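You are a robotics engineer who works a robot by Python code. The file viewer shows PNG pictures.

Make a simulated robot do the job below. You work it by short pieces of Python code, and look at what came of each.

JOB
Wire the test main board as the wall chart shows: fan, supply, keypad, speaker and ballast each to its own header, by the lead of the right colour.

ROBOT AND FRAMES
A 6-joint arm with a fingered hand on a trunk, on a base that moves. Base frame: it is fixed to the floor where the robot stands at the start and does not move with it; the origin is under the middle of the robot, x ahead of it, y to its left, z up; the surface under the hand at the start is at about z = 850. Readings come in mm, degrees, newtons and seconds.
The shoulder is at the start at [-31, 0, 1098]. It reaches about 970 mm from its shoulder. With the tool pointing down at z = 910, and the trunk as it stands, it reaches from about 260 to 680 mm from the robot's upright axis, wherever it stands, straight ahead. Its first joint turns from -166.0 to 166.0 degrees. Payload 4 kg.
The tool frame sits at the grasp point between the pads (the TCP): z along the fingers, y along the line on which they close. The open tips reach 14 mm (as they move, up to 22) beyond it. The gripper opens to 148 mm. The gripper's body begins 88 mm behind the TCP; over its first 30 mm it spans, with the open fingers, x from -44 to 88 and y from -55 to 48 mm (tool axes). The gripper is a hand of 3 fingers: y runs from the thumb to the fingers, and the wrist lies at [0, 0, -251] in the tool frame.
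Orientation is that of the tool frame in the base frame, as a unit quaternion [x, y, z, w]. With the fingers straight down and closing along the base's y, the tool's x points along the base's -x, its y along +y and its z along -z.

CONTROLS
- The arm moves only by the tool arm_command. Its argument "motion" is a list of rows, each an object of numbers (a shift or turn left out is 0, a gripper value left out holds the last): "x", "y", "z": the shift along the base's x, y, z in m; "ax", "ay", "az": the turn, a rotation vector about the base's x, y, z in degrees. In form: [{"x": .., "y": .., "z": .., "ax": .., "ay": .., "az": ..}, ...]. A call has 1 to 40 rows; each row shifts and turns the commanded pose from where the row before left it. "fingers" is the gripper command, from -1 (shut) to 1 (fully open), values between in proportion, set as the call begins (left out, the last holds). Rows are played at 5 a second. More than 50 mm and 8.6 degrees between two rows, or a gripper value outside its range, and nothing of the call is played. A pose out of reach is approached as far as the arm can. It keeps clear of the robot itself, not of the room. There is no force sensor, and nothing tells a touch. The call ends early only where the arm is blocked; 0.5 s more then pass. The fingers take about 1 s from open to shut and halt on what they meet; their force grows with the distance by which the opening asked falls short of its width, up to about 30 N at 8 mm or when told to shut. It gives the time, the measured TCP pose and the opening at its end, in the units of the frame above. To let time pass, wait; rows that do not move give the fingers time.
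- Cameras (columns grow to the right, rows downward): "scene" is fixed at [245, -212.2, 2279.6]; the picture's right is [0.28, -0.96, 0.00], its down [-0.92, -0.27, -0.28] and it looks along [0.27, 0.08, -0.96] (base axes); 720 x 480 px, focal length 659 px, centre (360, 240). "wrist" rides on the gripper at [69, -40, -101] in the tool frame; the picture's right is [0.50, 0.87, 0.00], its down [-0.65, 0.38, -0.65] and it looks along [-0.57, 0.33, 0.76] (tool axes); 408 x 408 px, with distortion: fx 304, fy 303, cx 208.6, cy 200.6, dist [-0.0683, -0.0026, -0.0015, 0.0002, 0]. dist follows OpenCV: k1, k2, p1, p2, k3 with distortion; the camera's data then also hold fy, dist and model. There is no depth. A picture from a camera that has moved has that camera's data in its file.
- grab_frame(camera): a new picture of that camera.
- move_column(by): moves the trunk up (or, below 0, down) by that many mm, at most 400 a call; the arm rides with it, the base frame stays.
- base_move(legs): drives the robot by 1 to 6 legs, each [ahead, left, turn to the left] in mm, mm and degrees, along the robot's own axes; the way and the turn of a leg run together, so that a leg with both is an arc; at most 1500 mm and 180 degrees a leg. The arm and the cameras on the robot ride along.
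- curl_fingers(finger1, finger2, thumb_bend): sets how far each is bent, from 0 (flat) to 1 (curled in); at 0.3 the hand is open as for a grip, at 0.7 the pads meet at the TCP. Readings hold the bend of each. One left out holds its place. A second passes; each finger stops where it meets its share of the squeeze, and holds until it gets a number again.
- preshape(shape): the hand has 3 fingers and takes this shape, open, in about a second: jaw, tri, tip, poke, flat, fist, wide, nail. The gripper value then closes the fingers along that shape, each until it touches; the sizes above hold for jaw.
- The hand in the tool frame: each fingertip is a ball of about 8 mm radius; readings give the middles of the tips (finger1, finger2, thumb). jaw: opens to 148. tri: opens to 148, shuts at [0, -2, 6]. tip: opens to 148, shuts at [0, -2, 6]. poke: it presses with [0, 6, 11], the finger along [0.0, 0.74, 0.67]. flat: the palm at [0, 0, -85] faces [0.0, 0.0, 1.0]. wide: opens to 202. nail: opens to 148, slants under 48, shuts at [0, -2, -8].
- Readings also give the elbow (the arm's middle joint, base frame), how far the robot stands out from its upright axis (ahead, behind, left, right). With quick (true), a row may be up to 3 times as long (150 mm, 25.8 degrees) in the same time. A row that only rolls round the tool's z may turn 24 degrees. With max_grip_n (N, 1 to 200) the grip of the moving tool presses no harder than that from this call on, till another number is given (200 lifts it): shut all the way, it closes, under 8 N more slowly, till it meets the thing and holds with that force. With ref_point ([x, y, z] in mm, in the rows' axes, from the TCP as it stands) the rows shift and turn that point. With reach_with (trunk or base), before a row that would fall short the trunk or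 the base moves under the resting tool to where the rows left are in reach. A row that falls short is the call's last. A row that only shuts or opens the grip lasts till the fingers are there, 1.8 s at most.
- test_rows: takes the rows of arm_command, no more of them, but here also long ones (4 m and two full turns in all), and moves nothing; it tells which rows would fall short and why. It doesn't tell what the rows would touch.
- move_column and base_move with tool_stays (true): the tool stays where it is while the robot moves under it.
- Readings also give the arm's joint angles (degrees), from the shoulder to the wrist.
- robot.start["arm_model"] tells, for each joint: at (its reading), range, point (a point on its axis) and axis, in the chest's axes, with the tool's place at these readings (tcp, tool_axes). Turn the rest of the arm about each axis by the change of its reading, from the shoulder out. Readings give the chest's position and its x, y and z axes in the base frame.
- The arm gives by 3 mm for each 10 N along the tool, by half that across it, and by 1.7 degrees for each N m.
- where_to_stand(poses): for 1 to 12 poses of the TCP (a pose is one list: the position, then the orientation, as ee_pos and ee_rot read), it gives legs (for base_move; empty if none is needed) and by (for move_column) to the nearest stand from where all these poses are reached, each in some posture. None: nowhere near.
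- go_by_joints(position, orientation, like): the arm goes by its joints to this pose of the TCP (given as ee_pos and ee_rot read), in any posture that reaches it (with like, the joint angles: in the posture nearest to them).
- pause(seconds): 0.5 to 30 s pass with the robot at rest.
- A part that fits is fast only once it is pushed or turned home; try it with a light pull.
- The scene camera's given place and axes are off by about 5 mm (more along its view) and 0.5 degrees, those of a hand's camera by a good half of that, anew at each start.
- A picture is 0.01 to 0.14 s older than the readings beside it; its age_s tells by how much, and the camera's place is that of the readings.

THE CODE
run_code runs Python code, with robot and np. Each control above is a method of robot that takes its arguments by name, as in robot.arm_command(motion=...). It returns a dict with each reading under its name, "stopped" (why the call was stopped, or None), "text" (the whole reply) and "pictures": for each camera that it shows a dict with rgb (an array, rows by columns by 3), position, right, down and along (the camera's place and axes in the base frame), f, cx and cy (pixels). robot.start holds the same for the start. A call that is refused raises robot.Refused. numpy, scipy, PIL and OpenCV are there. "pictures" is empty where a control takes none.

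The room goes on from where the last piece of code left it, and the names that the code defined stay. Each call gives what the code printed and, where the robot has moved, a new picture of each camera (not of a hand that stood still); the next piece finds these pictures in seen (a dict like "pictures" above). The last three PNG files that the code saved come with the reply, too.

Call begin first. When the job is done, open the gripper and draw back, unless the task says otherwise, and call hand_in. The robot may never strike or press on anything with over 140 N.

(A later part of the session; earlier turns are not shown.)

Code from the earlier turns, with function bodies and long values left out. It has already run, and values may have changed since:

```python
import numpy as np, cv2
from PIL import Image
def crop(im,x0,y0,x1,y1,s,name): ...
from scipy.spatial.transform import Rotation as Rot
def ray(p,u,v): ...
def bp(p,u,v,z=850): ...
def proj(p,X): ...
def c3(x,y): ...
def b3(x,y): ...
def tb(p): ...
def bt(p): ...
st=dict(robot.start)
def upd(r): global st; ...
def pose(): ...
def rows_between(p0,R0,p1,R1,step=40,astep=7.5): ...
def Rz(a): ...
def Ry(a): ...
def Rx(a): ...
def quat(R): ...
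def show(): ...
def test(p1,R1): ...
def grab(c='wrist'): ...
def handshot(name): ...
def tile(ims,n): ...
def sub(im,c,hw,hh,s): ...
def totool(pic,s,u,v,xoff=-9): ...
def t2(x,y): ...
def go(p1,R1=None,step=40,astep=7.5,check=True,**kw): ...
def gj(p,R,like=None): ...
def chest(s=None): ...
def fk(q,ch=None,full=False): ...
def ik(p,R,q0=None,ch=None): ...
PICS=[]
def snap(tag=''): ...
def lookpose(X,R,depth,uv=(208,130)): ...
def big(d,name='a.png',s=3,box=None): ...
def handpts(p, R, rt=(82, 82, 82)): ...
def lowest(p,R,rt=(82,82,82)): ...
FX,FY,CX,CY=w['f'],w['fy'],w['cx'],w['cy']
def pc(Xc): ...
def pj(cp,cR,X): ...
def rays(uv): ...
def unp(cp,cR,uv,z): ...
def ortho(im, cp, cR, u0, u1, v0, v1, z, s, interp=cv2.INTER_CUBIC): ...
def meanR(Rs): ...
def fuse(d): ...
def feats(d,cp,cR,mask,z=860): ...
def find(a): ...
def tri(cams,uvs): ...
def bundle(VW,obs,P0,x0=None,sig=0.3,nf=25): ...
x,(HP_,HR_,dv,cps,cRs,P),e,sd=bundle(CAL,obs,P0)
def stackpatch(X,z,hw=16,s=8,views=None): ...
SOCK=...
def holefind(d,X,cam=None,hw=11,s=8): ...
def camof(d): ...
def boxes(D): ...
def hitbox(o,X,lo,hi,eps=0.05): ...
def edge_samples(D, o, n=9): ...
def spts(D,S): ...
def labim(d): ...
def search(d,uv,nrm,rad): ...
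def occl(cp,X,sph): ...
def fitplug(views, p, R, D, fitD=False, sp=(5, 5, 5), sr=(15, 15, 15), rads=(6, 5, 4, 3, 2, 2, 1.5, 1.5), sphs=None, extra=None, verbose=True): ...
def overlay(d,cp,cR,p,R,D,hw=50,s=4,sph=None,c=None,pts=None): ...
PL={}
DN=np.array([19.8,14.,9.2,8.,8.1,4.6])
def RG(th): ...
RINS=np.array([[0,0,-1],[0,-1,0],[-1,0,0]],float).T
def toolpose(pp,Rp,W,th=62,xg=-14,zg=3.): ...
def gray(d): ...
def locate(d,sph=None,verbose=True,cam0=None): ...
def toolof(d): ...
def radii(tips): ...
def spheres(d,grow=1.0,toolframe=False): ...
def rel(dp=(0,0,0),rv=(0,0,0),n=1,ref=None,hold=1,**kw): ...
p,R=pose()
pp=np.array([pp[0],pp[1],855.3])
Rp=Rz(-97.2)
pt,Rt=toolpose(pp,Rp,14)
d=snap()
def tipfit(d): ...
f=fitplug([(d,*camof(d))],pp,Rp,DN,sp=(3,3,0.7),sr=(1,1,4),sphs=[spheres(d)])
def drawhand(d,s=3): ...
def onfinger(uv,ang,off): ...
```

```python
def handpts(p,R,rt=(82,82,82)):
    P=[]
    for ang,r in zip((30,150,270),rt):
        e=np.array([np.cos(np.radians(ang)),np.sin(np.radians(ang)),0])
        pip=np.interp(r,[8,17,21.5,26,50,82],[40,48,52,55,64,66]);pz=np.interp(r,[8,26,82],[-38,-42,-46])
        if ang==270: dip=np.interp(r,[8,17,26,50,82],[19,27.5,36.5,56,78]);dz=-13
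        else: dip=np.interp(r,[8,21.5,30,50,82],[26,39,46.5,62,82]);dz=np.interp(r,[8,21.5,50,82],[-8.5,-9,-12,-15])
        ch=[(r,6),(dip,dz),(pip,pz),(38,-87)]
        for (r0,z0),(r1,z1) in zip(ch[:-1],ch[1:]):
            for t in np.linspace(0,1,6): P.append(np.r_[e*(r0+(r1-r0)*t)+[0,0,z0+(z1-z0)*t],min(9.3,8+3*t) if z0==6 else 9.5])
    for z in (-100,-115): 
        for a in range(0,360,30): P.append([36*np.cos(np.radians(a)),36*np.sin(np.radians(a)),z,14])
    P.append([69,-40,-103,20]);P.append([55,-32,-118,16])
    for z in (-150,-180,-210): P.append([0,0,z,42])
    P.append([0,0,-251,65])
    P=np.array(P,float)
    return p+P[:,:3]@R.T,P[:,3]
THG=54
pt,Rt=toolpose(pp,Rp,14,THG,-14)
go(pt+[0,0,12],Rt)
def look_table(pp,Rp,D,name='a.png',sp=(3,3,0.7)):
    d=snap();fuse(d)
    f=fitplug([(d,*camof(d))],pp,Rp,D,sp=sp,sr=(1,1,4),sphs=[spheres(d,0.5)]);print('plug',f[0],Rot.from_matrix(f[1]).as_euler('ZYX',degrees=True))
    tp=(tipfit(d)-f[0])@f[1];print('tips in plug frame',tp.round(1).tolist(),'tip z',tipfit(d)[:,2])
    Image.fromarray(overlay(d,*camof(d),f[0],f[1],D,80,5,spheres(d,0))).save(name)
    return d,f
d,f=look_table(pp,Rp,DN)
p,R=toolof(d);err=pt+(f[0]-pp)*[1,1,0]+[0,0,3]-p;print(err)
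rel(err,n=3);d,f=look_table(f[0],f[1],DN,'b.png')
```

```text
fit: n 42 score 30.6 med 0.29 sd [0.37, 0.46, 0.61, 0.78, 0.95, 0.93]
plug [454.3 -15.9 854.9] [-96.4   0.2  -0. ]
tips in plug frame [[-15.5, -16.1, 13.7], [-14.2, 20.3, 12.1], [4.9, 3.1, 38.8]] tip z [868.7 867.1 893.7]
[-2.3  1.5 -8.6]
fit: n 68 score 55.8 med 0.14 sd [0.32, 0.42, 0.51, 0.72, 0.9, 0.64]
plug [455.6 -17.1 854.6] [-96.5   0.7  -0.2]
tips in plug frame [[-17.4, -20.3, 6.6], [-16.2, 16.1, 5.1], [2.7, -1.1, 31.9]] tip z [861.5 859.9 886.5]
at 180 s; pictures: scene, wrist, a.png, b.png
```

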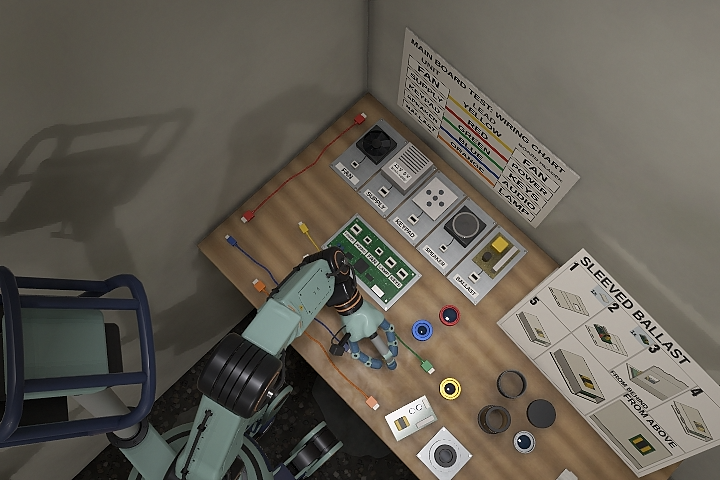

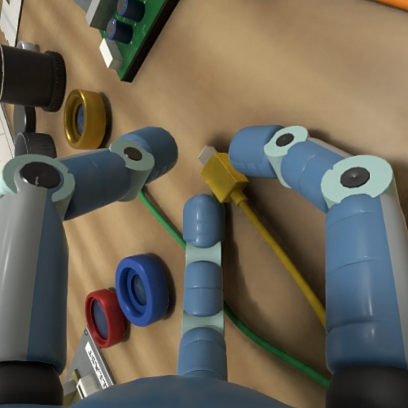

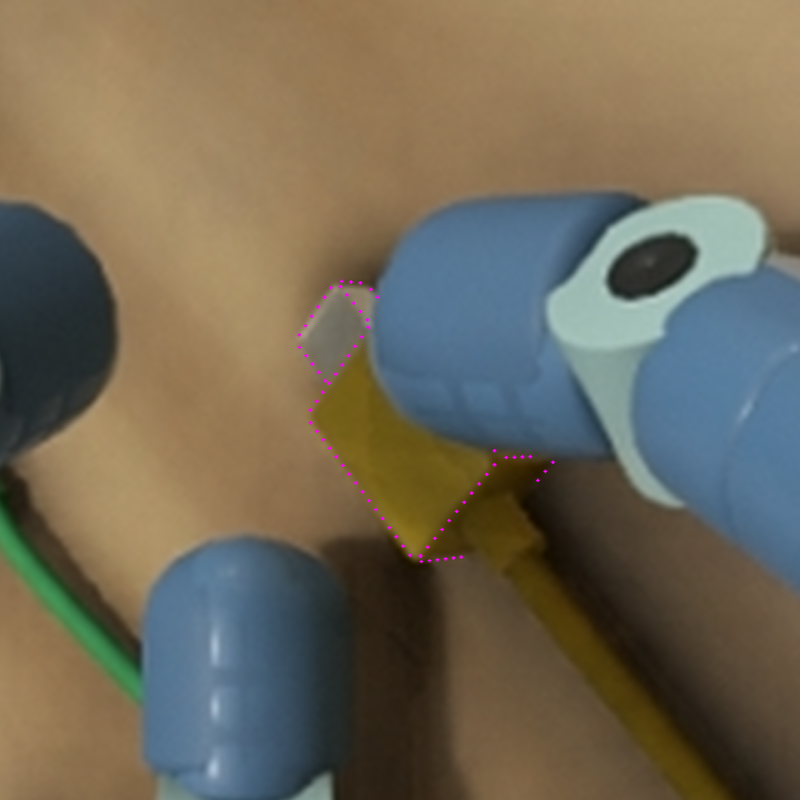

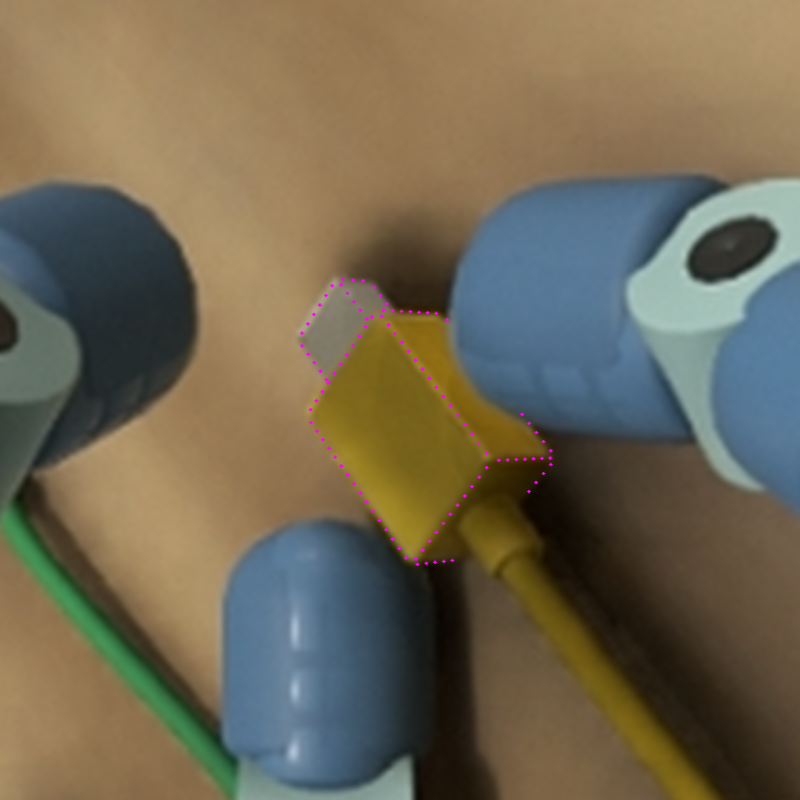

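```python
def symtips(d):
    r=radii(d['tips']);return np.array([[r[0]*.866,r[0]*.5,6],[-r[1]*.866,r[1]*.5,6],[0,-r[2],6]])
def tipfit(d):
    p,R=toolof(d);return p+symtips(d)@R.T
Rp=Rz(-96.6)
rel(Rp@np.array([1.5,1.8,0])+[0,0,-2.0]);d,f=look_table(f[0],f[1],DN,'a.png');d1=d
rel([0,0,-1.5]);d,f=look_table(f[0],f[1],DN,'b.png');d2=d
print(st['fingertips'])
def shift(da,db,box):
    x0,y0,x1,y1=box;t=gray(da)[y0:y1,x0:x1];s=cv2.matchTemplate(gray(db)[y0-8:y1+8,x0-8:x1+8],t,cv2.TM_CCOEFF_NORMED);y,x=np.unravel_index(s[1:-1,1:-1].argmax(),(15,15));y+=1;x+=1
    return round(float(x-8+0.5*(s[y,x-1]-s[y,x+1])/(s[y,x-1]-2*s[y,x]+s[y,x+1])),2),round(float(y-8+0.5*(s[y-1,x]-s[y+1,x])/(s[y-1,x]-2*s[y,x]+s[y+1,x])),2)
for a,b in ((PICS[-3],d1),(d1,d2)): print(shift(a,b,(270,130,300,155)),shift(a,b,(188,200,220,255)))
```

```text
fit: n 61 score 50.2 med 0.19 sd [0.32, 0.42, 0.51, 0.72, 0.9, 0.67]
plug [454.7 -17.1 854.5] [-97.2   0.4  -0.2]
tips in plug frame [[-14.3, -17.8, 4.0], [-13.7, 18.4, 4.7], [4.4, 0.9, 30.0]] tip z [858.6 859.2 884.4]
fit: n 58 score 47.2 med 0.13 sd [0.33, 0.44, 0.53, 0.71, 0.9, 0.71]
plug [454.5 -17.  854.2] [-97.2   0.4  -0.2]
tips in plug frame [[-14.0, -16.7, 4.0], [-13.9, 18.3, 4.1], [4.3, 0.8, 29.4]] tip z [858.3 858.3 883.6]
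[[17.8, 9.8, 5.9], [-17.4, 10.1, 6.2], [-0.8, -21.1, 6.4]]
(-0.17, -0.17) (-0.68, -0.19)
(-3.29, -0.45) (-0.86, 0.46)
at 181 s; pictures: scene, wrist, a.png, b.png
```

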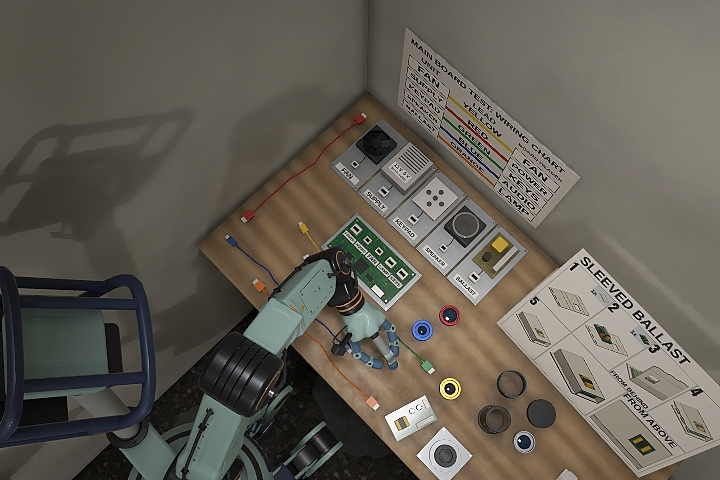

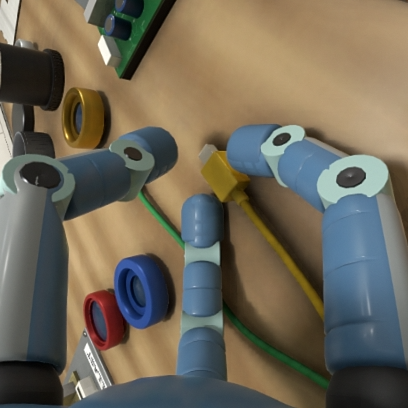

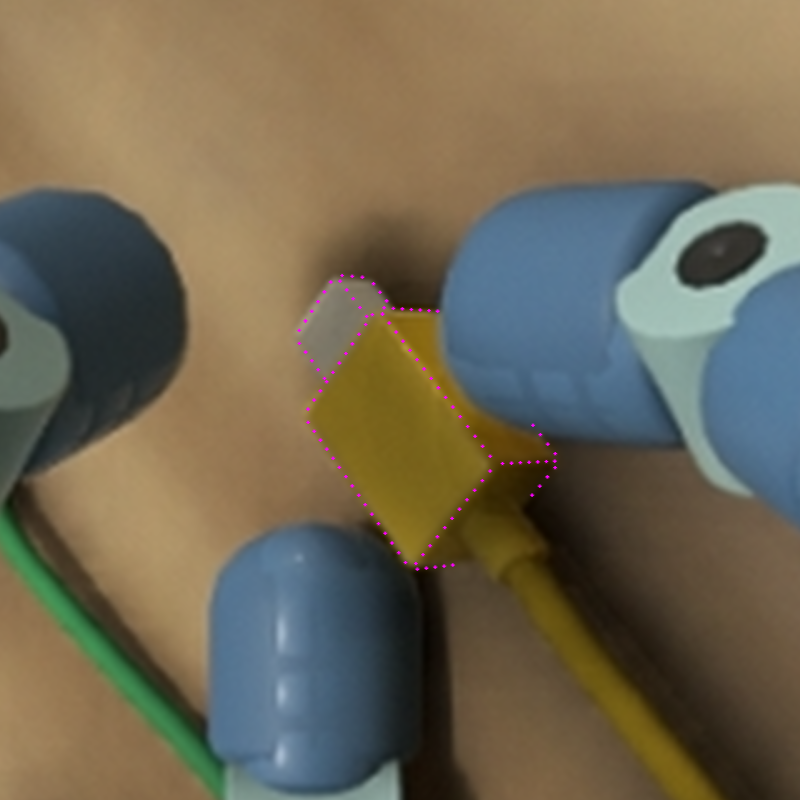

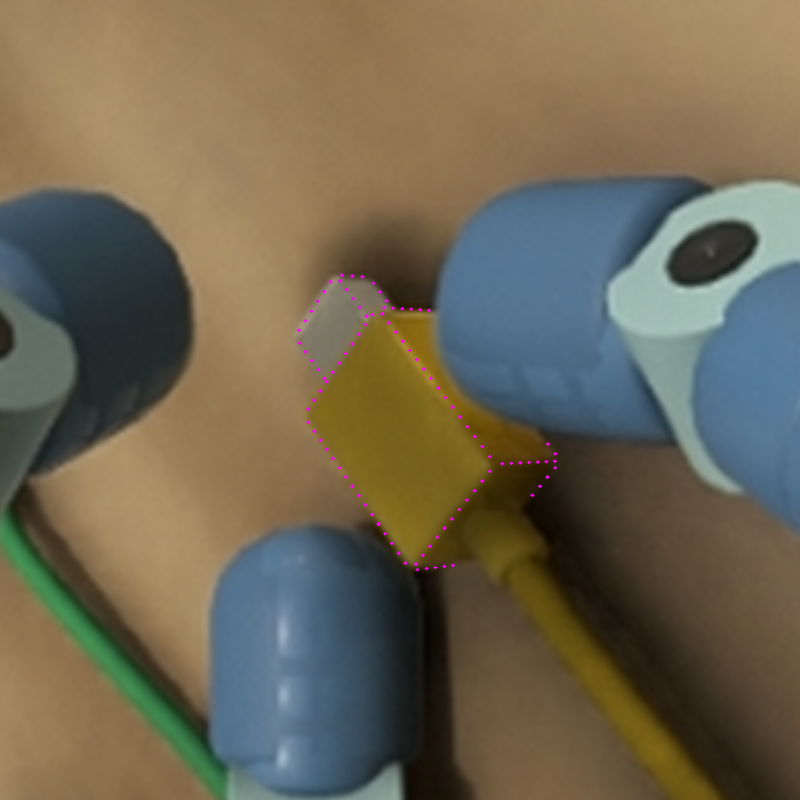

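```python
upd(robot.curl_fingers(finger1=0.70,finger2=0.70));print(st['fingertips'],st['bend'],st['text'][:200])
d,f=look_table(f[0],f[1],DN,'a.png')
```

```text
[[13.1, 6.2, 6.8], [-14.8, 7.5, 7.7], [-0.8, -21.1, 6.4]] [0.65, 0.65, 0.63] t: 182.2
ee_pos: [398.9, -225.1, 869.7]
ee_rot: [0.278, 0.847, -0.43, -0.143]
gripper_width: 15.7
shape: fingers
bend: [0.65, 0.65, 0.63]
fingertips: [[13.1, 6.2, 6.8], [-14.8, 7.5, 7.7], [-0.8, -21.1
fit: n 50 score 37.9 med 0.18 sd [0.36, 0.47, 0.56, 0.79, 0.92, 0.94]
plug [455.9 -19.5 854.3] [-97.1   0.7  -0.3]
tips in plug frame [[-14.8, -13.0, 5.9], [-15.2, 13.9, 5.1], [1.7, -0.6, 29.0]] tip z [860.5 859.5 883.4]
at 182 s; pictures: scene, wrist, a.png
```

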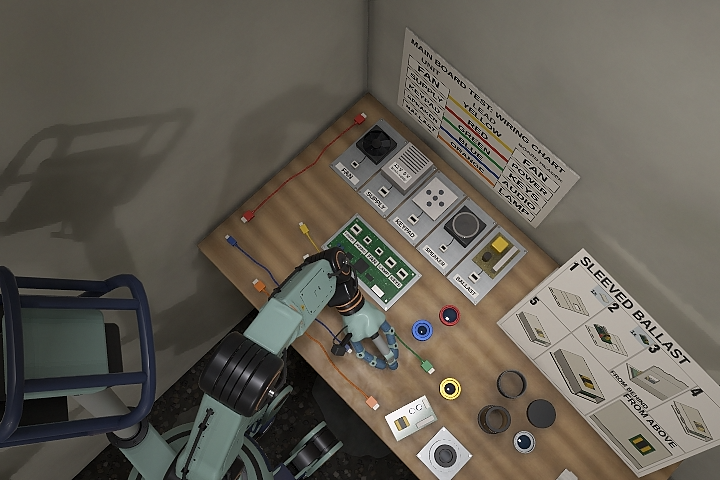

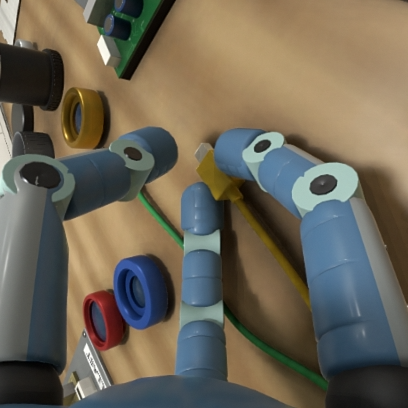

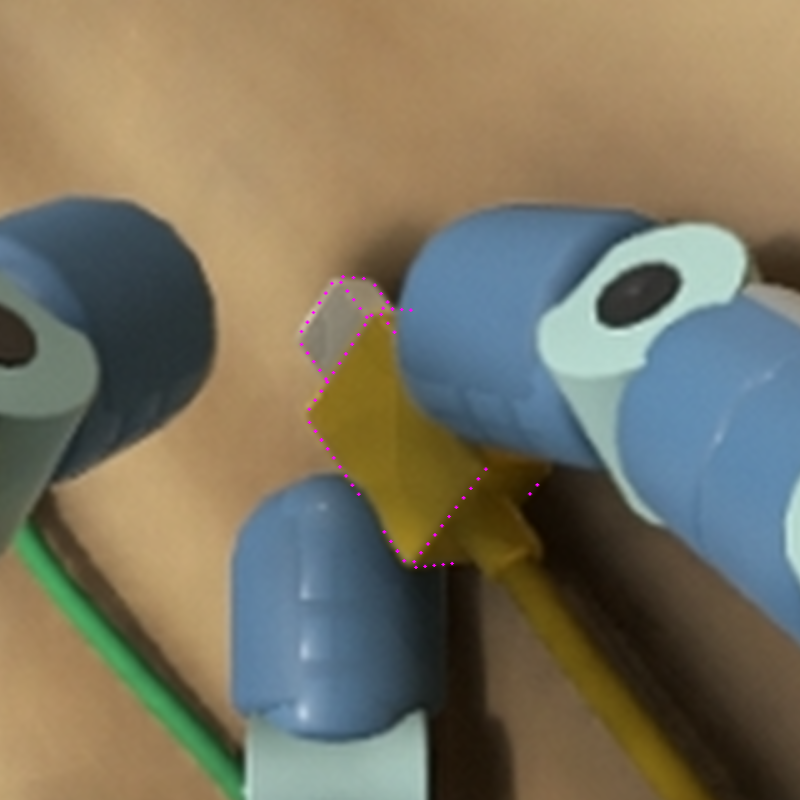

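```python
rel([0,0,-1.8]);print(st['fingertips']);d,f=look_table(f[0],f[1],DN,'a.png')
def inhand(d,pt,Rt,D,sp=(2,2,2),sr=(8,8,8),rads=(6,5,4,3,2,2,1.5,1.5),verbose=True,tipw=0.6):
    # plug pose in the tool frame; the pinch keeps the plug centred between the two tips
    tp=symtips(d);mid=(tp[0]+tp[1])/2
    ex=lambda p,R,D: np.array([((mid-p)@R)[1]/tipw]) if tipw else np.zeros(1)
    f=fitplug([(d,HP_,HR_)],pt,Rt,D,sp=sp,sr=sr,rads=rads,sphs=[spheres(d,0.7,True)],extra=ex,verbose=verbose)
    if verbose:
        Rg=f[1].T;print('in hand: tips',((tp-f[0])@f[1]).round(1).tolist(),'theta',round(np.degrees(np.arctan2(Rg[0,2],-Rg[2,2])),1),'x_t',Rg[:,0].round(3).tolist())
    return f
p,R=toolof(d);G=(R.T@(f[0]-p),R.T@f[1])
rel([0,0,8],n=4);d=snap();fuse(d);print(st['fingertips'])
g=inhand(d,*G,DN)
Image.fromarray(overlay(d,HP_,HR_,g[0],g[1],DN,80,5,spheres(d,0,True))).save('b.png')
```

```text
[[12.6, 6.2, 8.5], [-12.7, 6.8, 7.8], [-0.8, -21.1, 6.4]]
fit: n 46 score 36.5 med 0.15 sd [0.36, 0.49, 0.56, 0.77, 0.94, 0.92]
plug [456.1 -19.6 854.2] [-96.5   0.9  -0.2]
tips in plug frame [[-14.6, -12.2, 5.1], [-14.3, 12.5, 5.0], [1.9, -0.3, 28.1]] tip z [859.5 859.3 882.3]
[[13.3, 7.6, 7.8], [-12.7, 6.8, 7.8], [-0.8, -21.1, 6.4]]
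fit: n 42 score 33.7 med 0.23 sd [0.48, 0.25, 0.75, 1.01, 1.6, 1.83]
in hand: tips [[-15.3, -12.8, 5.1], [-14.0, 12.9, 5.1], [0.9, 0.1, 29.0]] theta 57.0 x_t [-0.039, -0.999, 0.014]
at 184 s; pictures: scene, wrist, a.png, b.png
```

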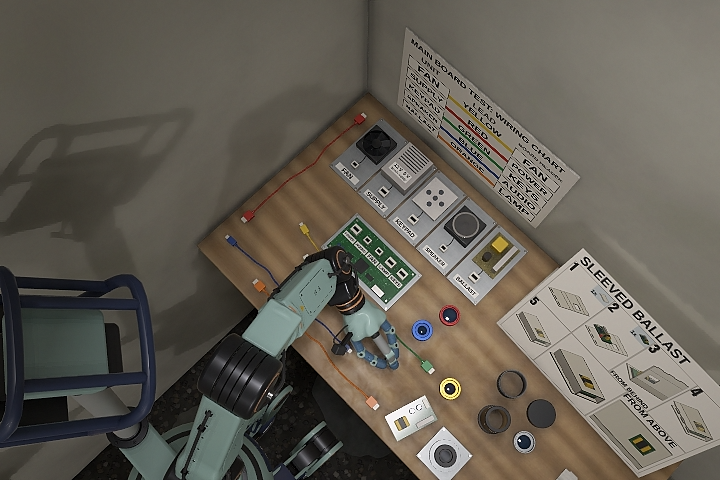

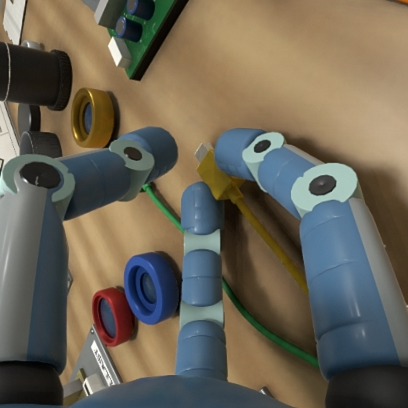

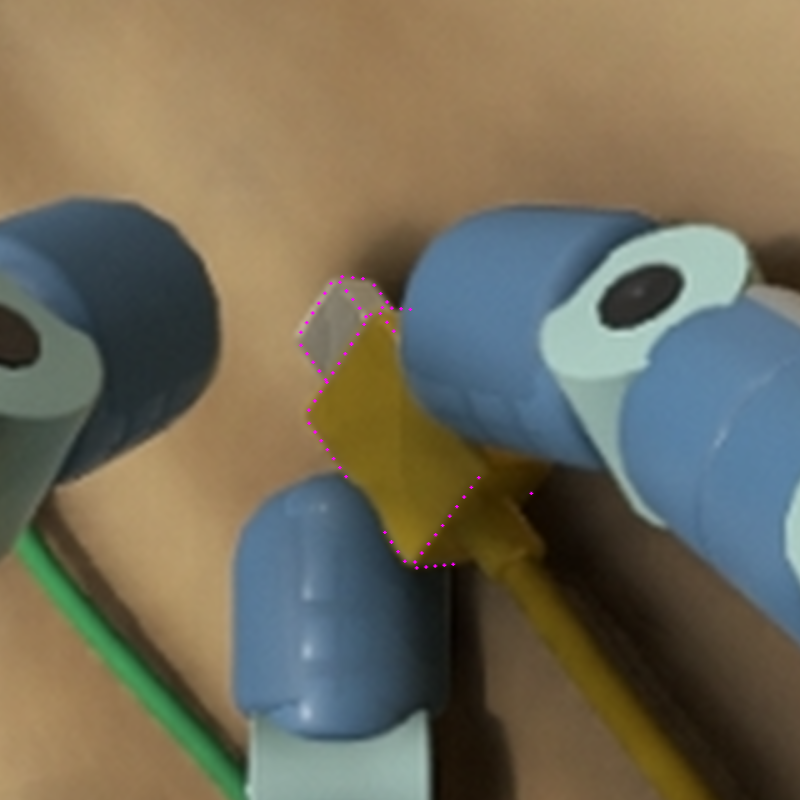

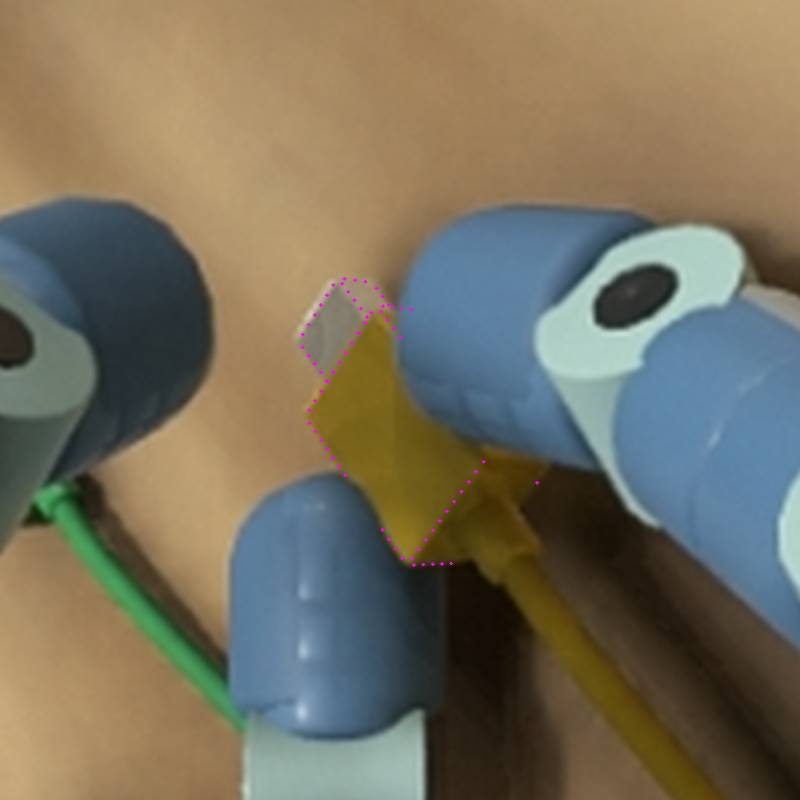

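```python
from scipy.spatial.transform import Slerp
def lerpR(Ra,Rb,t): return Slerp([0,1],Rot.from_matrix([Ra,Rb]))(t).as_matrix()
def goplug(pp,Rp,G,**kw):
    R=Rp@G[1].T;return go(np.array(pp,float)-R@G[0],R,**kw)
G=g[:2];ims=[]
p,R=pose();P0_=p+R@G[0];R0_=R@G[1]
for t,pos in ((0,P0_+[0,15,30]),(0.33,[470,40,905]),(0.66,[485,80,915]),(1.0,[500,120,915])):
    goplug(pos,lerpR(R0_,RINS,t),G,step=12,astep=4);d=snap();fuse(d);g=inhand(d,*G,DN);print(st['joint angles'])
    ims.append(overlay(d,HP_,HR_,g[0],g[1],DN,70,4,spheres(d,0,True)))
    if g[3]<15: print('lost?');break
Image.fromarray(tile(ims,2)).save('a.png')
```

```text
fit: n 43 score 33.3 med 0.22 sd [0.49, 0.26, 0.78, 1.13, 1.55, 1.89]
in hand: tips [[-15.6, -12.6, 5.9], [-14.3, 12.6, 5.5], [0.9, -0.2, 29.2]] theta 56.0 x_t [-0.049, -0.999, 0.022]
[-17.0, 11.6, 0.0, 110.4, -51.4, 81.9, -40.2]
fit: n 52 score 45.9 med 0.11 sd [0.43, 0.23, 0.71, 0.89, 1.42, 1.56]
in hand: tips [[-14.8, -12.7, 5.8], [-14.2, 12.4, 5.7], [3.1, -0.2, 28.0]] theta 51.6 x_t [-0.022, -1.0, 0.009]
[-12.3, 3.1, 0.0, 106.1, -32.1, 71.9, -27.4]
fit: n 46 score 38.3 med 0.17 sd [0.44, 0.24, 0.74, 0.96, 1.62, 1.94]
in hand: tips [[-15.1, -12.7, 5.9], [-14.1, 12.4, 5.9], [3.2, -0.6, 28.0]] theta 51.0 x_t [-0.034, -0.999, 0.003]
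[-6.2, -7.4, 0.0, 113.5, -15.1, 52.7, -12.9]
fit: n 48 score 35.1 med 0.29 sd [0.46, 0.25, 0.73, 1.05, 1.68, 1.88]
in hand: tips [[-15.7, -12.8, 5.7], [-14.4, 12.4, 6.0], [2.4, -1.1, 28.2]] theta 52.1 x_t [-0.05, -0.999, -0.005]
[-5.3, -17.1, 0.0, 131.1, -4.5, 20.3, 8.8]
at 193 s; pictures: scene, wrist, a.png
```

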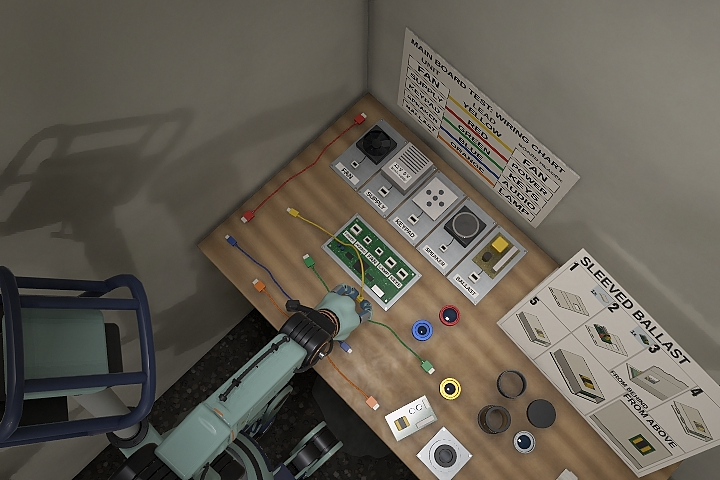

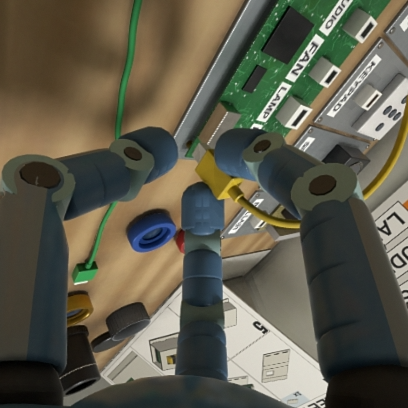

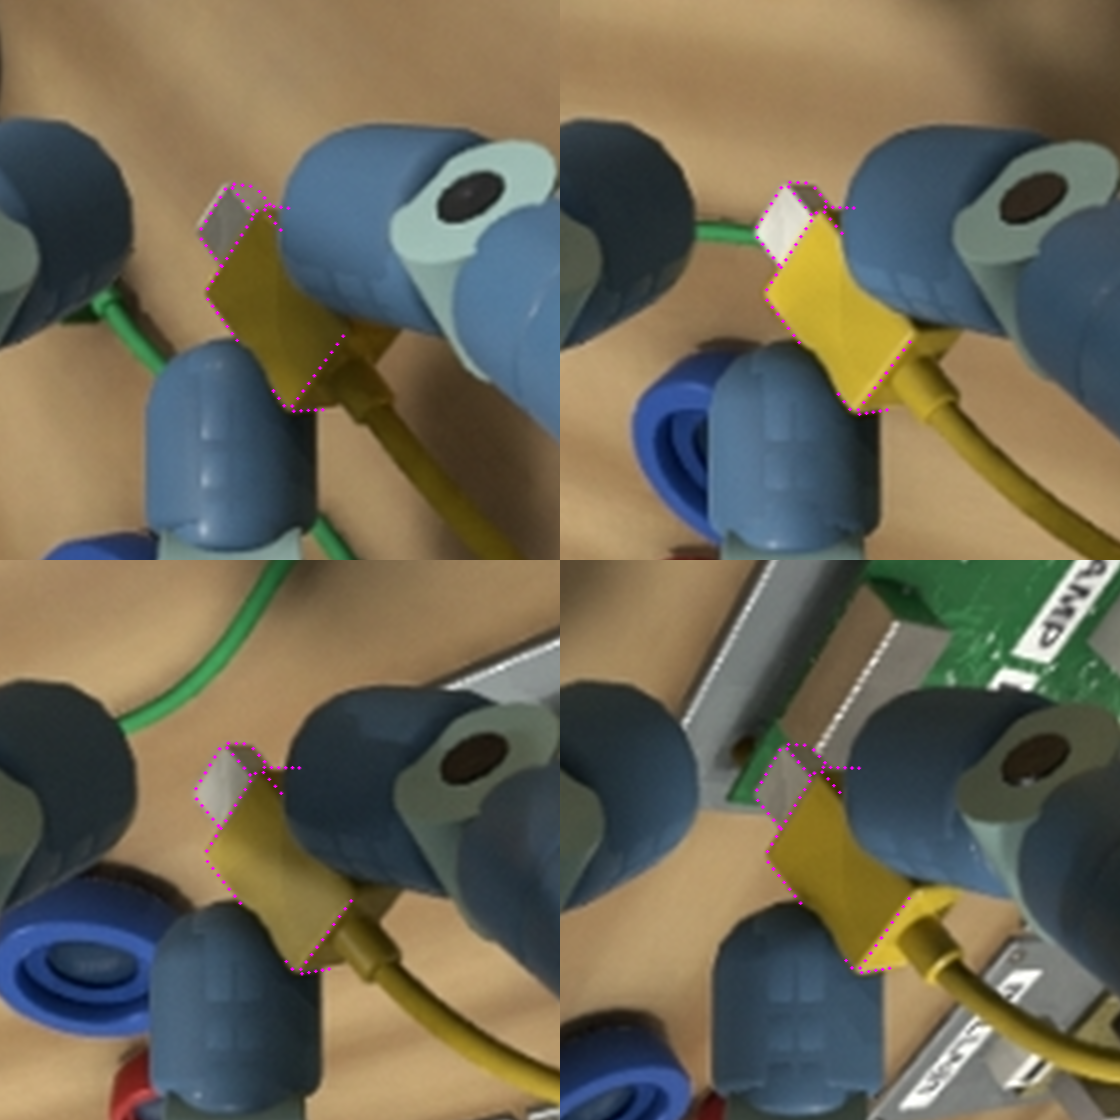

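```python
G=g[:2]
def measure(D,sock,name='a.png',sp=(1,1,1),sr=(3,3,3),verbose=True,rads=(4,3,2,2,1.5,1.5)):
    global G,last
    d=snap();locate(d,spheres(d,2),verbose)
    g=inhand(d,*G,D,sp=sp,sr=sr,verbose=verbose,rads=rads);G=g[:2]
    p,R=toolof(d);pp=p+R@G[0];Rp=R@G[1];nose=pp+Rp[:,0]*8
    rv=Rot.from_matrix(RINS@Rp.T).as_rotvec(degrees=True)
    print('nose-socket',(nose-SOCK[sock]).round(2).tolist(),'turn needed',rv.round(1).tolist(),'score',round(g[3]),'nloc',d['nloc'],'tool',p.round(1).tolist())
    w=7 if D[1]>16 else 4.5
    X=SOCK[sock]+np.array([[a,b,0] for a in (-3,3) for b in np.linspace(-w,w,7)]+[[a,b,0] for a in (-1,1) for b in (-w,w)])
    im=overlay(d,*camof(d),pp,Rp,D,60,5,spheres(d,0),pts=X)
    if name: Image.fromarray(np.hstack([im,sub(d['rgb'],pj(*camof(d),pp-Rp[:,0]*5),60,60,5)])).save(name)
    last=dict(d=d,nose=nose,rv=rv,p=p,R=R,pp=pp,Rp=Rp,im=im,score=g[3]);return last
def correct(sock,h,rot=True,n=3):
    dp=SOCK[sock]+[0,0,h]-last['nose']
    rel(dp,last['rv'] if rot else (0,0,0),n=n,ref=last['nose']-last['p'])
goplug([560,150,925],RINS,G,step=15,astep=4)
goplug(SOCK['FAN']+[0,0,8+18],RINS,G,step=15,astep=4);show()
measure(DN,'FAN');correct('FAN',6);measure(DN,'FAN','b.png');
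```

```text
pos [596.9 172.4 918.9] x [0.01, 0.999, 0.053] y [0.792, -0.04, 0.61] z [0.611, 0.036, -0.791] w 15.7 bend [0.65, 0.65, 0.63]
  q [-12.3, -0.6, 0.0, 116.1, -27.1, 16.2, 36.4] out [548.0, 317.0, 357.0, 260.0] elbow [ 156.6   90.5 1298.9]
locate: n 136 in 121 med 0.11 corr [0.08, -0.18, -1.41, -0.01, -0.04, 0.06] sd [0.05, 0.06, 0.1]
fit: n 48 score 33.8 med 0.26 sd [0.36, 0.21, 0.58, 1.06, 1.39, 1.57]
in hand: tips [[-15.7, -12.8, 5.8], [-14.3, 12.4, 5.9], [2.5, -1.0, 28.2]] theta 52.0 x_t [-0.05, -0.999, -0.001]
nose-socket [1.06, -1.59, 18.11] turn needed [-0.2, -0.4, 0.3] score 34 nloc 121 tool [596.6, 172.1, 918.5]
locate: n 136 in 124 med 0.13 corr [-0.18, 0.03, -0.49, 0.01, -0.01, -0.01] sd [0.05, 0.05, 0.07]
fit: n 42 score 33.6 med 0.22 sd [0.36, 0.23, 0.58, 1.11, 1.43, 1.64]
in hand: tips [[-15.8, -12.6, 5.9], [-14.3, 12.5, 5.7], [2.1, -0.6, 28.4]] theta 52.9 x_t [-0.055, -0.998, 0.012]
nose-socket [2.41, -0.21, 7.21] turn needed [0.5, 0.9, 1.1] score 34 nloc 124 tool [597.5, 173.7, 907.5]
at 197 s; pictures: scene, wrist, a.png, b.png
```

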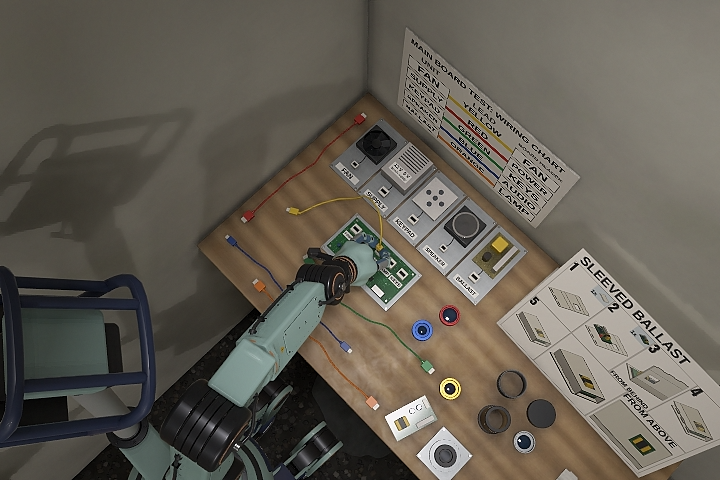

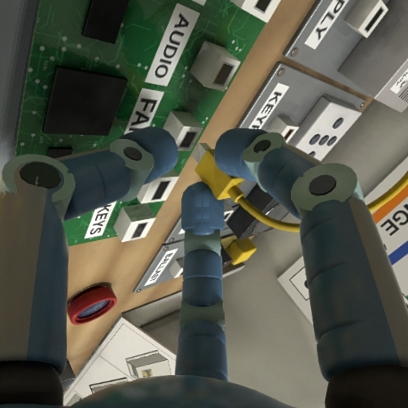

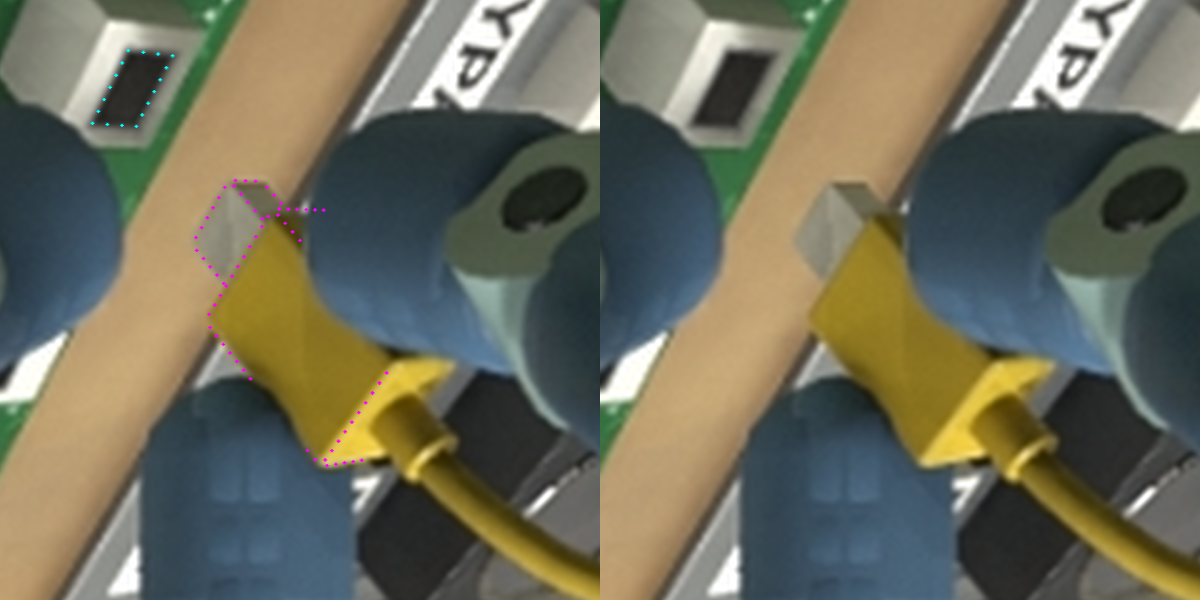

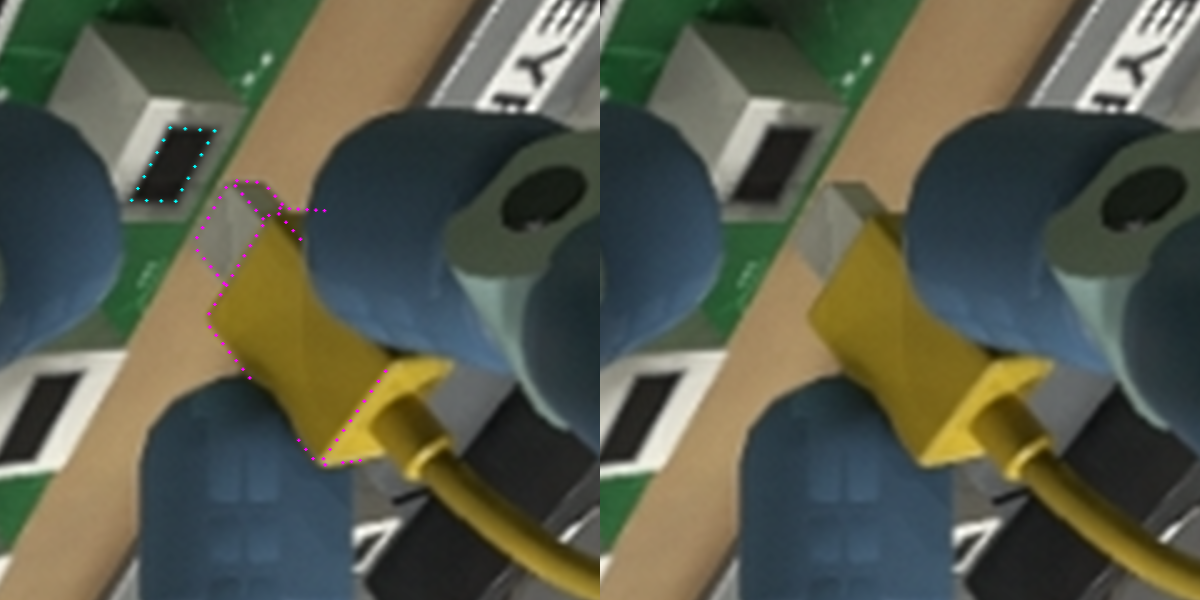

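```python
def servo(D,sock,h,tol=0.55,maxit=6,gain=0.8):
    for i in range(maxit):
        e=SOCK[sock]+[0,0,h]-last['nose']
        if np.hypot(e[0],e[1])<tol and abs(e[2])<0.9: return True
        rel(e*[gain,gain,1],n=2,hold=2);measure(D,sock,verbose=False,sr=(1,1,1),sp=(.5,.5,.5))
    return False
print(servo(DN,'FAN',4,0.8));print(servo(DN,'FAN',2))
```

```text
nose-socket [-1.01, 1.05, 2.89] turn needed [0.4, 0.6, 1.2] score 32 nloc 121 tool [594.2, 174.9, 903.2]
nose-socket [-1.03, -0.46, 3.95] turn needed [0.3, 0.4, 1.3] score 35 nloc 129 tool [594.3, 173.4, 904.3]
nose-socket [-0.11, -0.43, 3.05] turn needed [0.3, 0.2, 1.2] score 34 nloc 127 tool [595.2, 173.4, 903.4]
nose-socket [-0.09, -0.4, 4.01] turn needed [0.3, 0.2, 1.2] score 35 nloc 125 tool [595.2, 173.5, 904.4]
True
nose-socket [0.49, 0.44, 2.58] turn needed [0.3, -0.0, 1.3] score 33 nloc 119 tool [595.9, 174.3, 903.0]
nose-socket [0.44, 0.42, 2.52] turn needed [0.2, -0.1, 1.4] score 34 nloc 119 tool [595.9, 174.2, 902.9]
nose-socket [0.03, -0.04, 1.25] turn needed [0.1, -0.2, 1.3] score 31 nloc 126 tool [595.5, 173.8, 901.6]
True
at 203 s; pictures: scene, wrist, a.png
```

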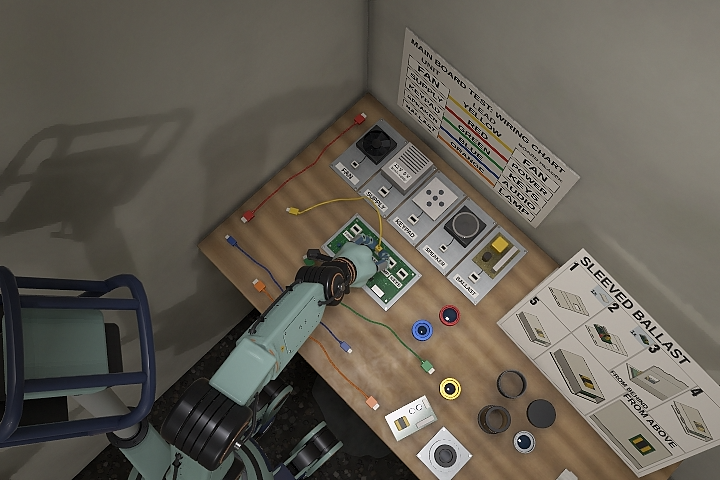

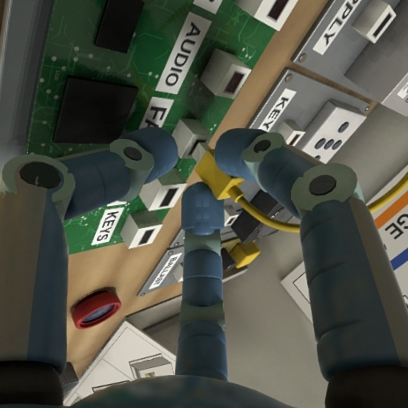

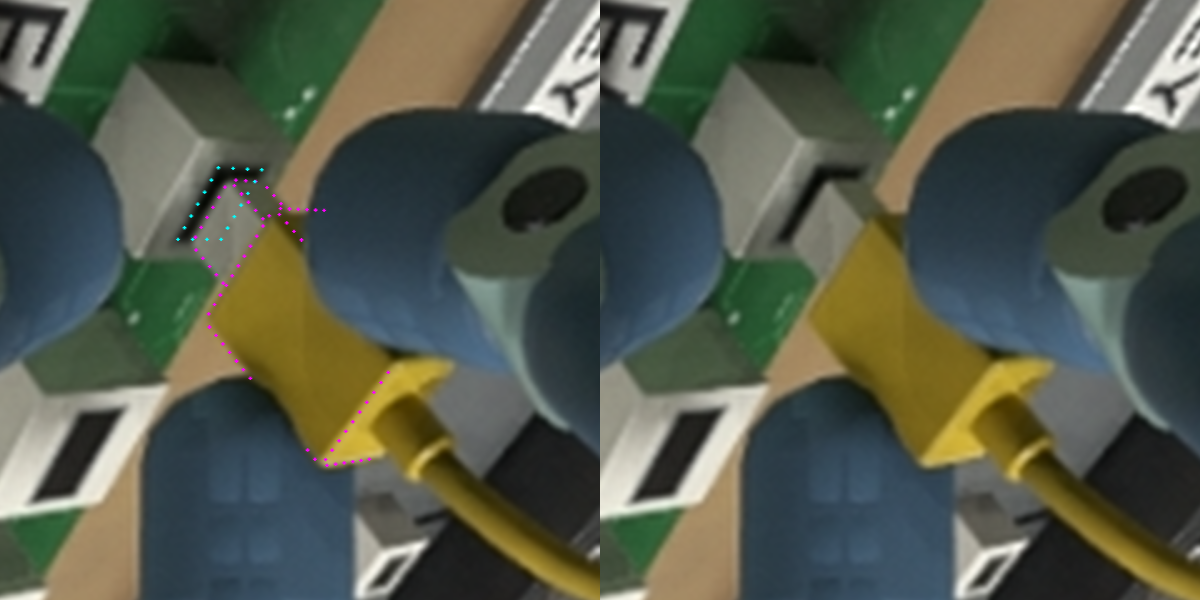

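```python
HIDE=None
_occl=occl
def occl(cp,X,sph):
    o=_occl(cp,X,sph)
    if HIDE is not None: o=o|HIDE(X)
    return o
def measure(D,sock,name='a.png',sp=(1,1,1),sr=(3,3,3),verbose=True,rads=(4,3,2,2,1.5,1.5)):
    global G,last,HIDE
    d=snap();locate(d,spheres(d,2),verbose);p,R=toolof(d)
    HIDE=lambda X:(p+X@R.T)[:,2]<SOCK[sock][2]+1.2
    try: g=inhand(d,*G,D,sp=sp,sr=sr,verbose=verbose,rads=rads)
    finally: HIDE=None
    G=g[:2];pp=p+R@G[0];Rp=R@G[1];nose=pp+Rp[:,0]*8
    rv=Rot.from_matrix(RINS@Rp.T).as_rotvec(degrees=True)
    print('nose-socket',(nose-SOCK[sock]).round(2).tolist(),'turn',rv.round(1).tolist(),'score',round(g[3]),'nloc',d['nloc'],'tool',p.round(1).tolist(),'G',G[0].round(1).tolist())
    w=7 if D[1]>16 else 4.5
    X=SOCK[sock]+np.array([[a,b,0] for a in (-3,3) for b in np.linspace(-w,w,7)]+[[a,b,0] for a in (-1,1) for b in (-w,w)])
    im=overlay(d,*camof(d),pp,Rp,D,60,5,spheres(d,0),pts=X);raw=sub(d['rgb'],pj(*camof(d),pp-Rp[:,0]*5),60,60,5)
    if name: Image.fromarray(np.hstack([im,raw])).save(name)
    last=dict(d=d,nose=nose,rv=rv,p=p,R=R,pp=pp,Rp=Rp,im=im,raw=raw,score=g[3]);return last
ims=[]
for i in range(3):
    rel([0,0,-2],n=2,hold=2);measure(DN,'FAN',None,verbose=False);ims.append(last['raw'])
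Image.fromarray(tile(ims,3)).save('a.png');print(st['fingertips'])
```

```text
nose-socket [0.86, -0.31, -0.55] turn [-0.5, 0.3, 1.1] score 27 nloc 124 tool [595.8, 173.2, 899.3] G [-0.6, 3.3, 21.3]
nose-socket [1.17, -0.37, -1.24] turn [-0.5, 1.5, 1.2] score 26 nloc 125 tool [595.6, 173.2, 898.2] G [-0.7, 3.8, 21.2]
nose-socket [0.69, 0.15, -1.73] turn [-0.9, 2.4, 0.7] score 25 nloc 118 tool [594.6, 173.6, 897.2] G [-0.7, 4.4, 21.0]
[[12.9, 7.0, 8.6], [-13.2, 7.2, 7.7], [-0.8, -21.1, 6.4]]
at 206 s; pictures: scene, wrist, a.png
```

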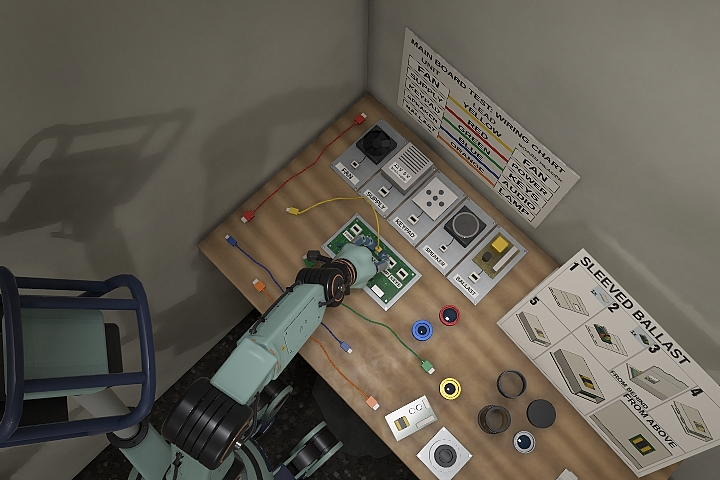

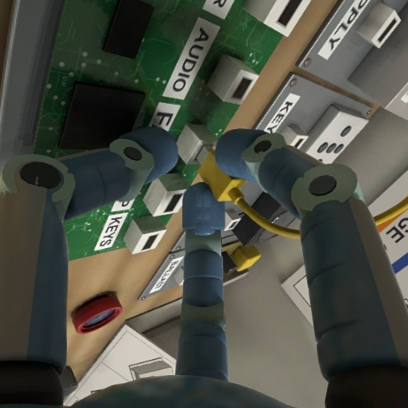

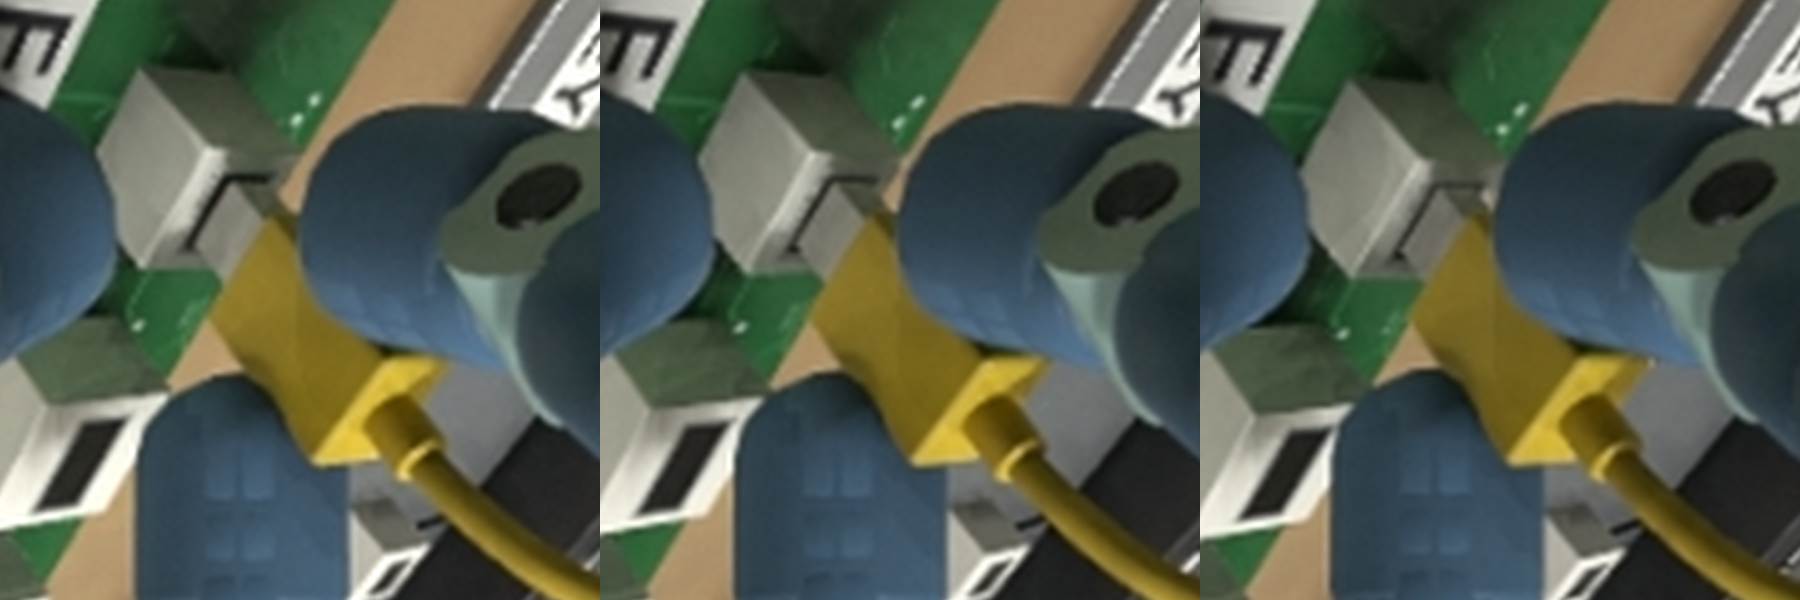

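```python
ims=[]
for dp in ([-1,0,0],[-0.7,0,0]):
    rel(dp,n=2,hold=2);measure(DN,'FAN',None,verbose=False);ims.append(last['raw'])
ims.append(last['im'])
Image.fromarray(tile(ims,3)).save('a.png');print(st['fingertips'])
```

```text
nose-socket [0.84, -0.07, -1.77] turn [-0.5, 3.0, 0.4] score 25 nloc 122 tool [594.6, 173.6, 897.2] G [-0.8, 4.5, 21.1]
nose-socket [0.7, -0.19, -1.88] turn [-1.9, 4.9, 0.3] score 23 nloc 122 tool [593.6, 172.8, 896.8] G [-0.4, 5.0, 21.2]
[[12.9, 7.0, 8.6], [-13.2, 7.2, 7.7], [-0.8, -21.1, 6.4]]
at 208 s; pictures: scene, wrist, a.png
```

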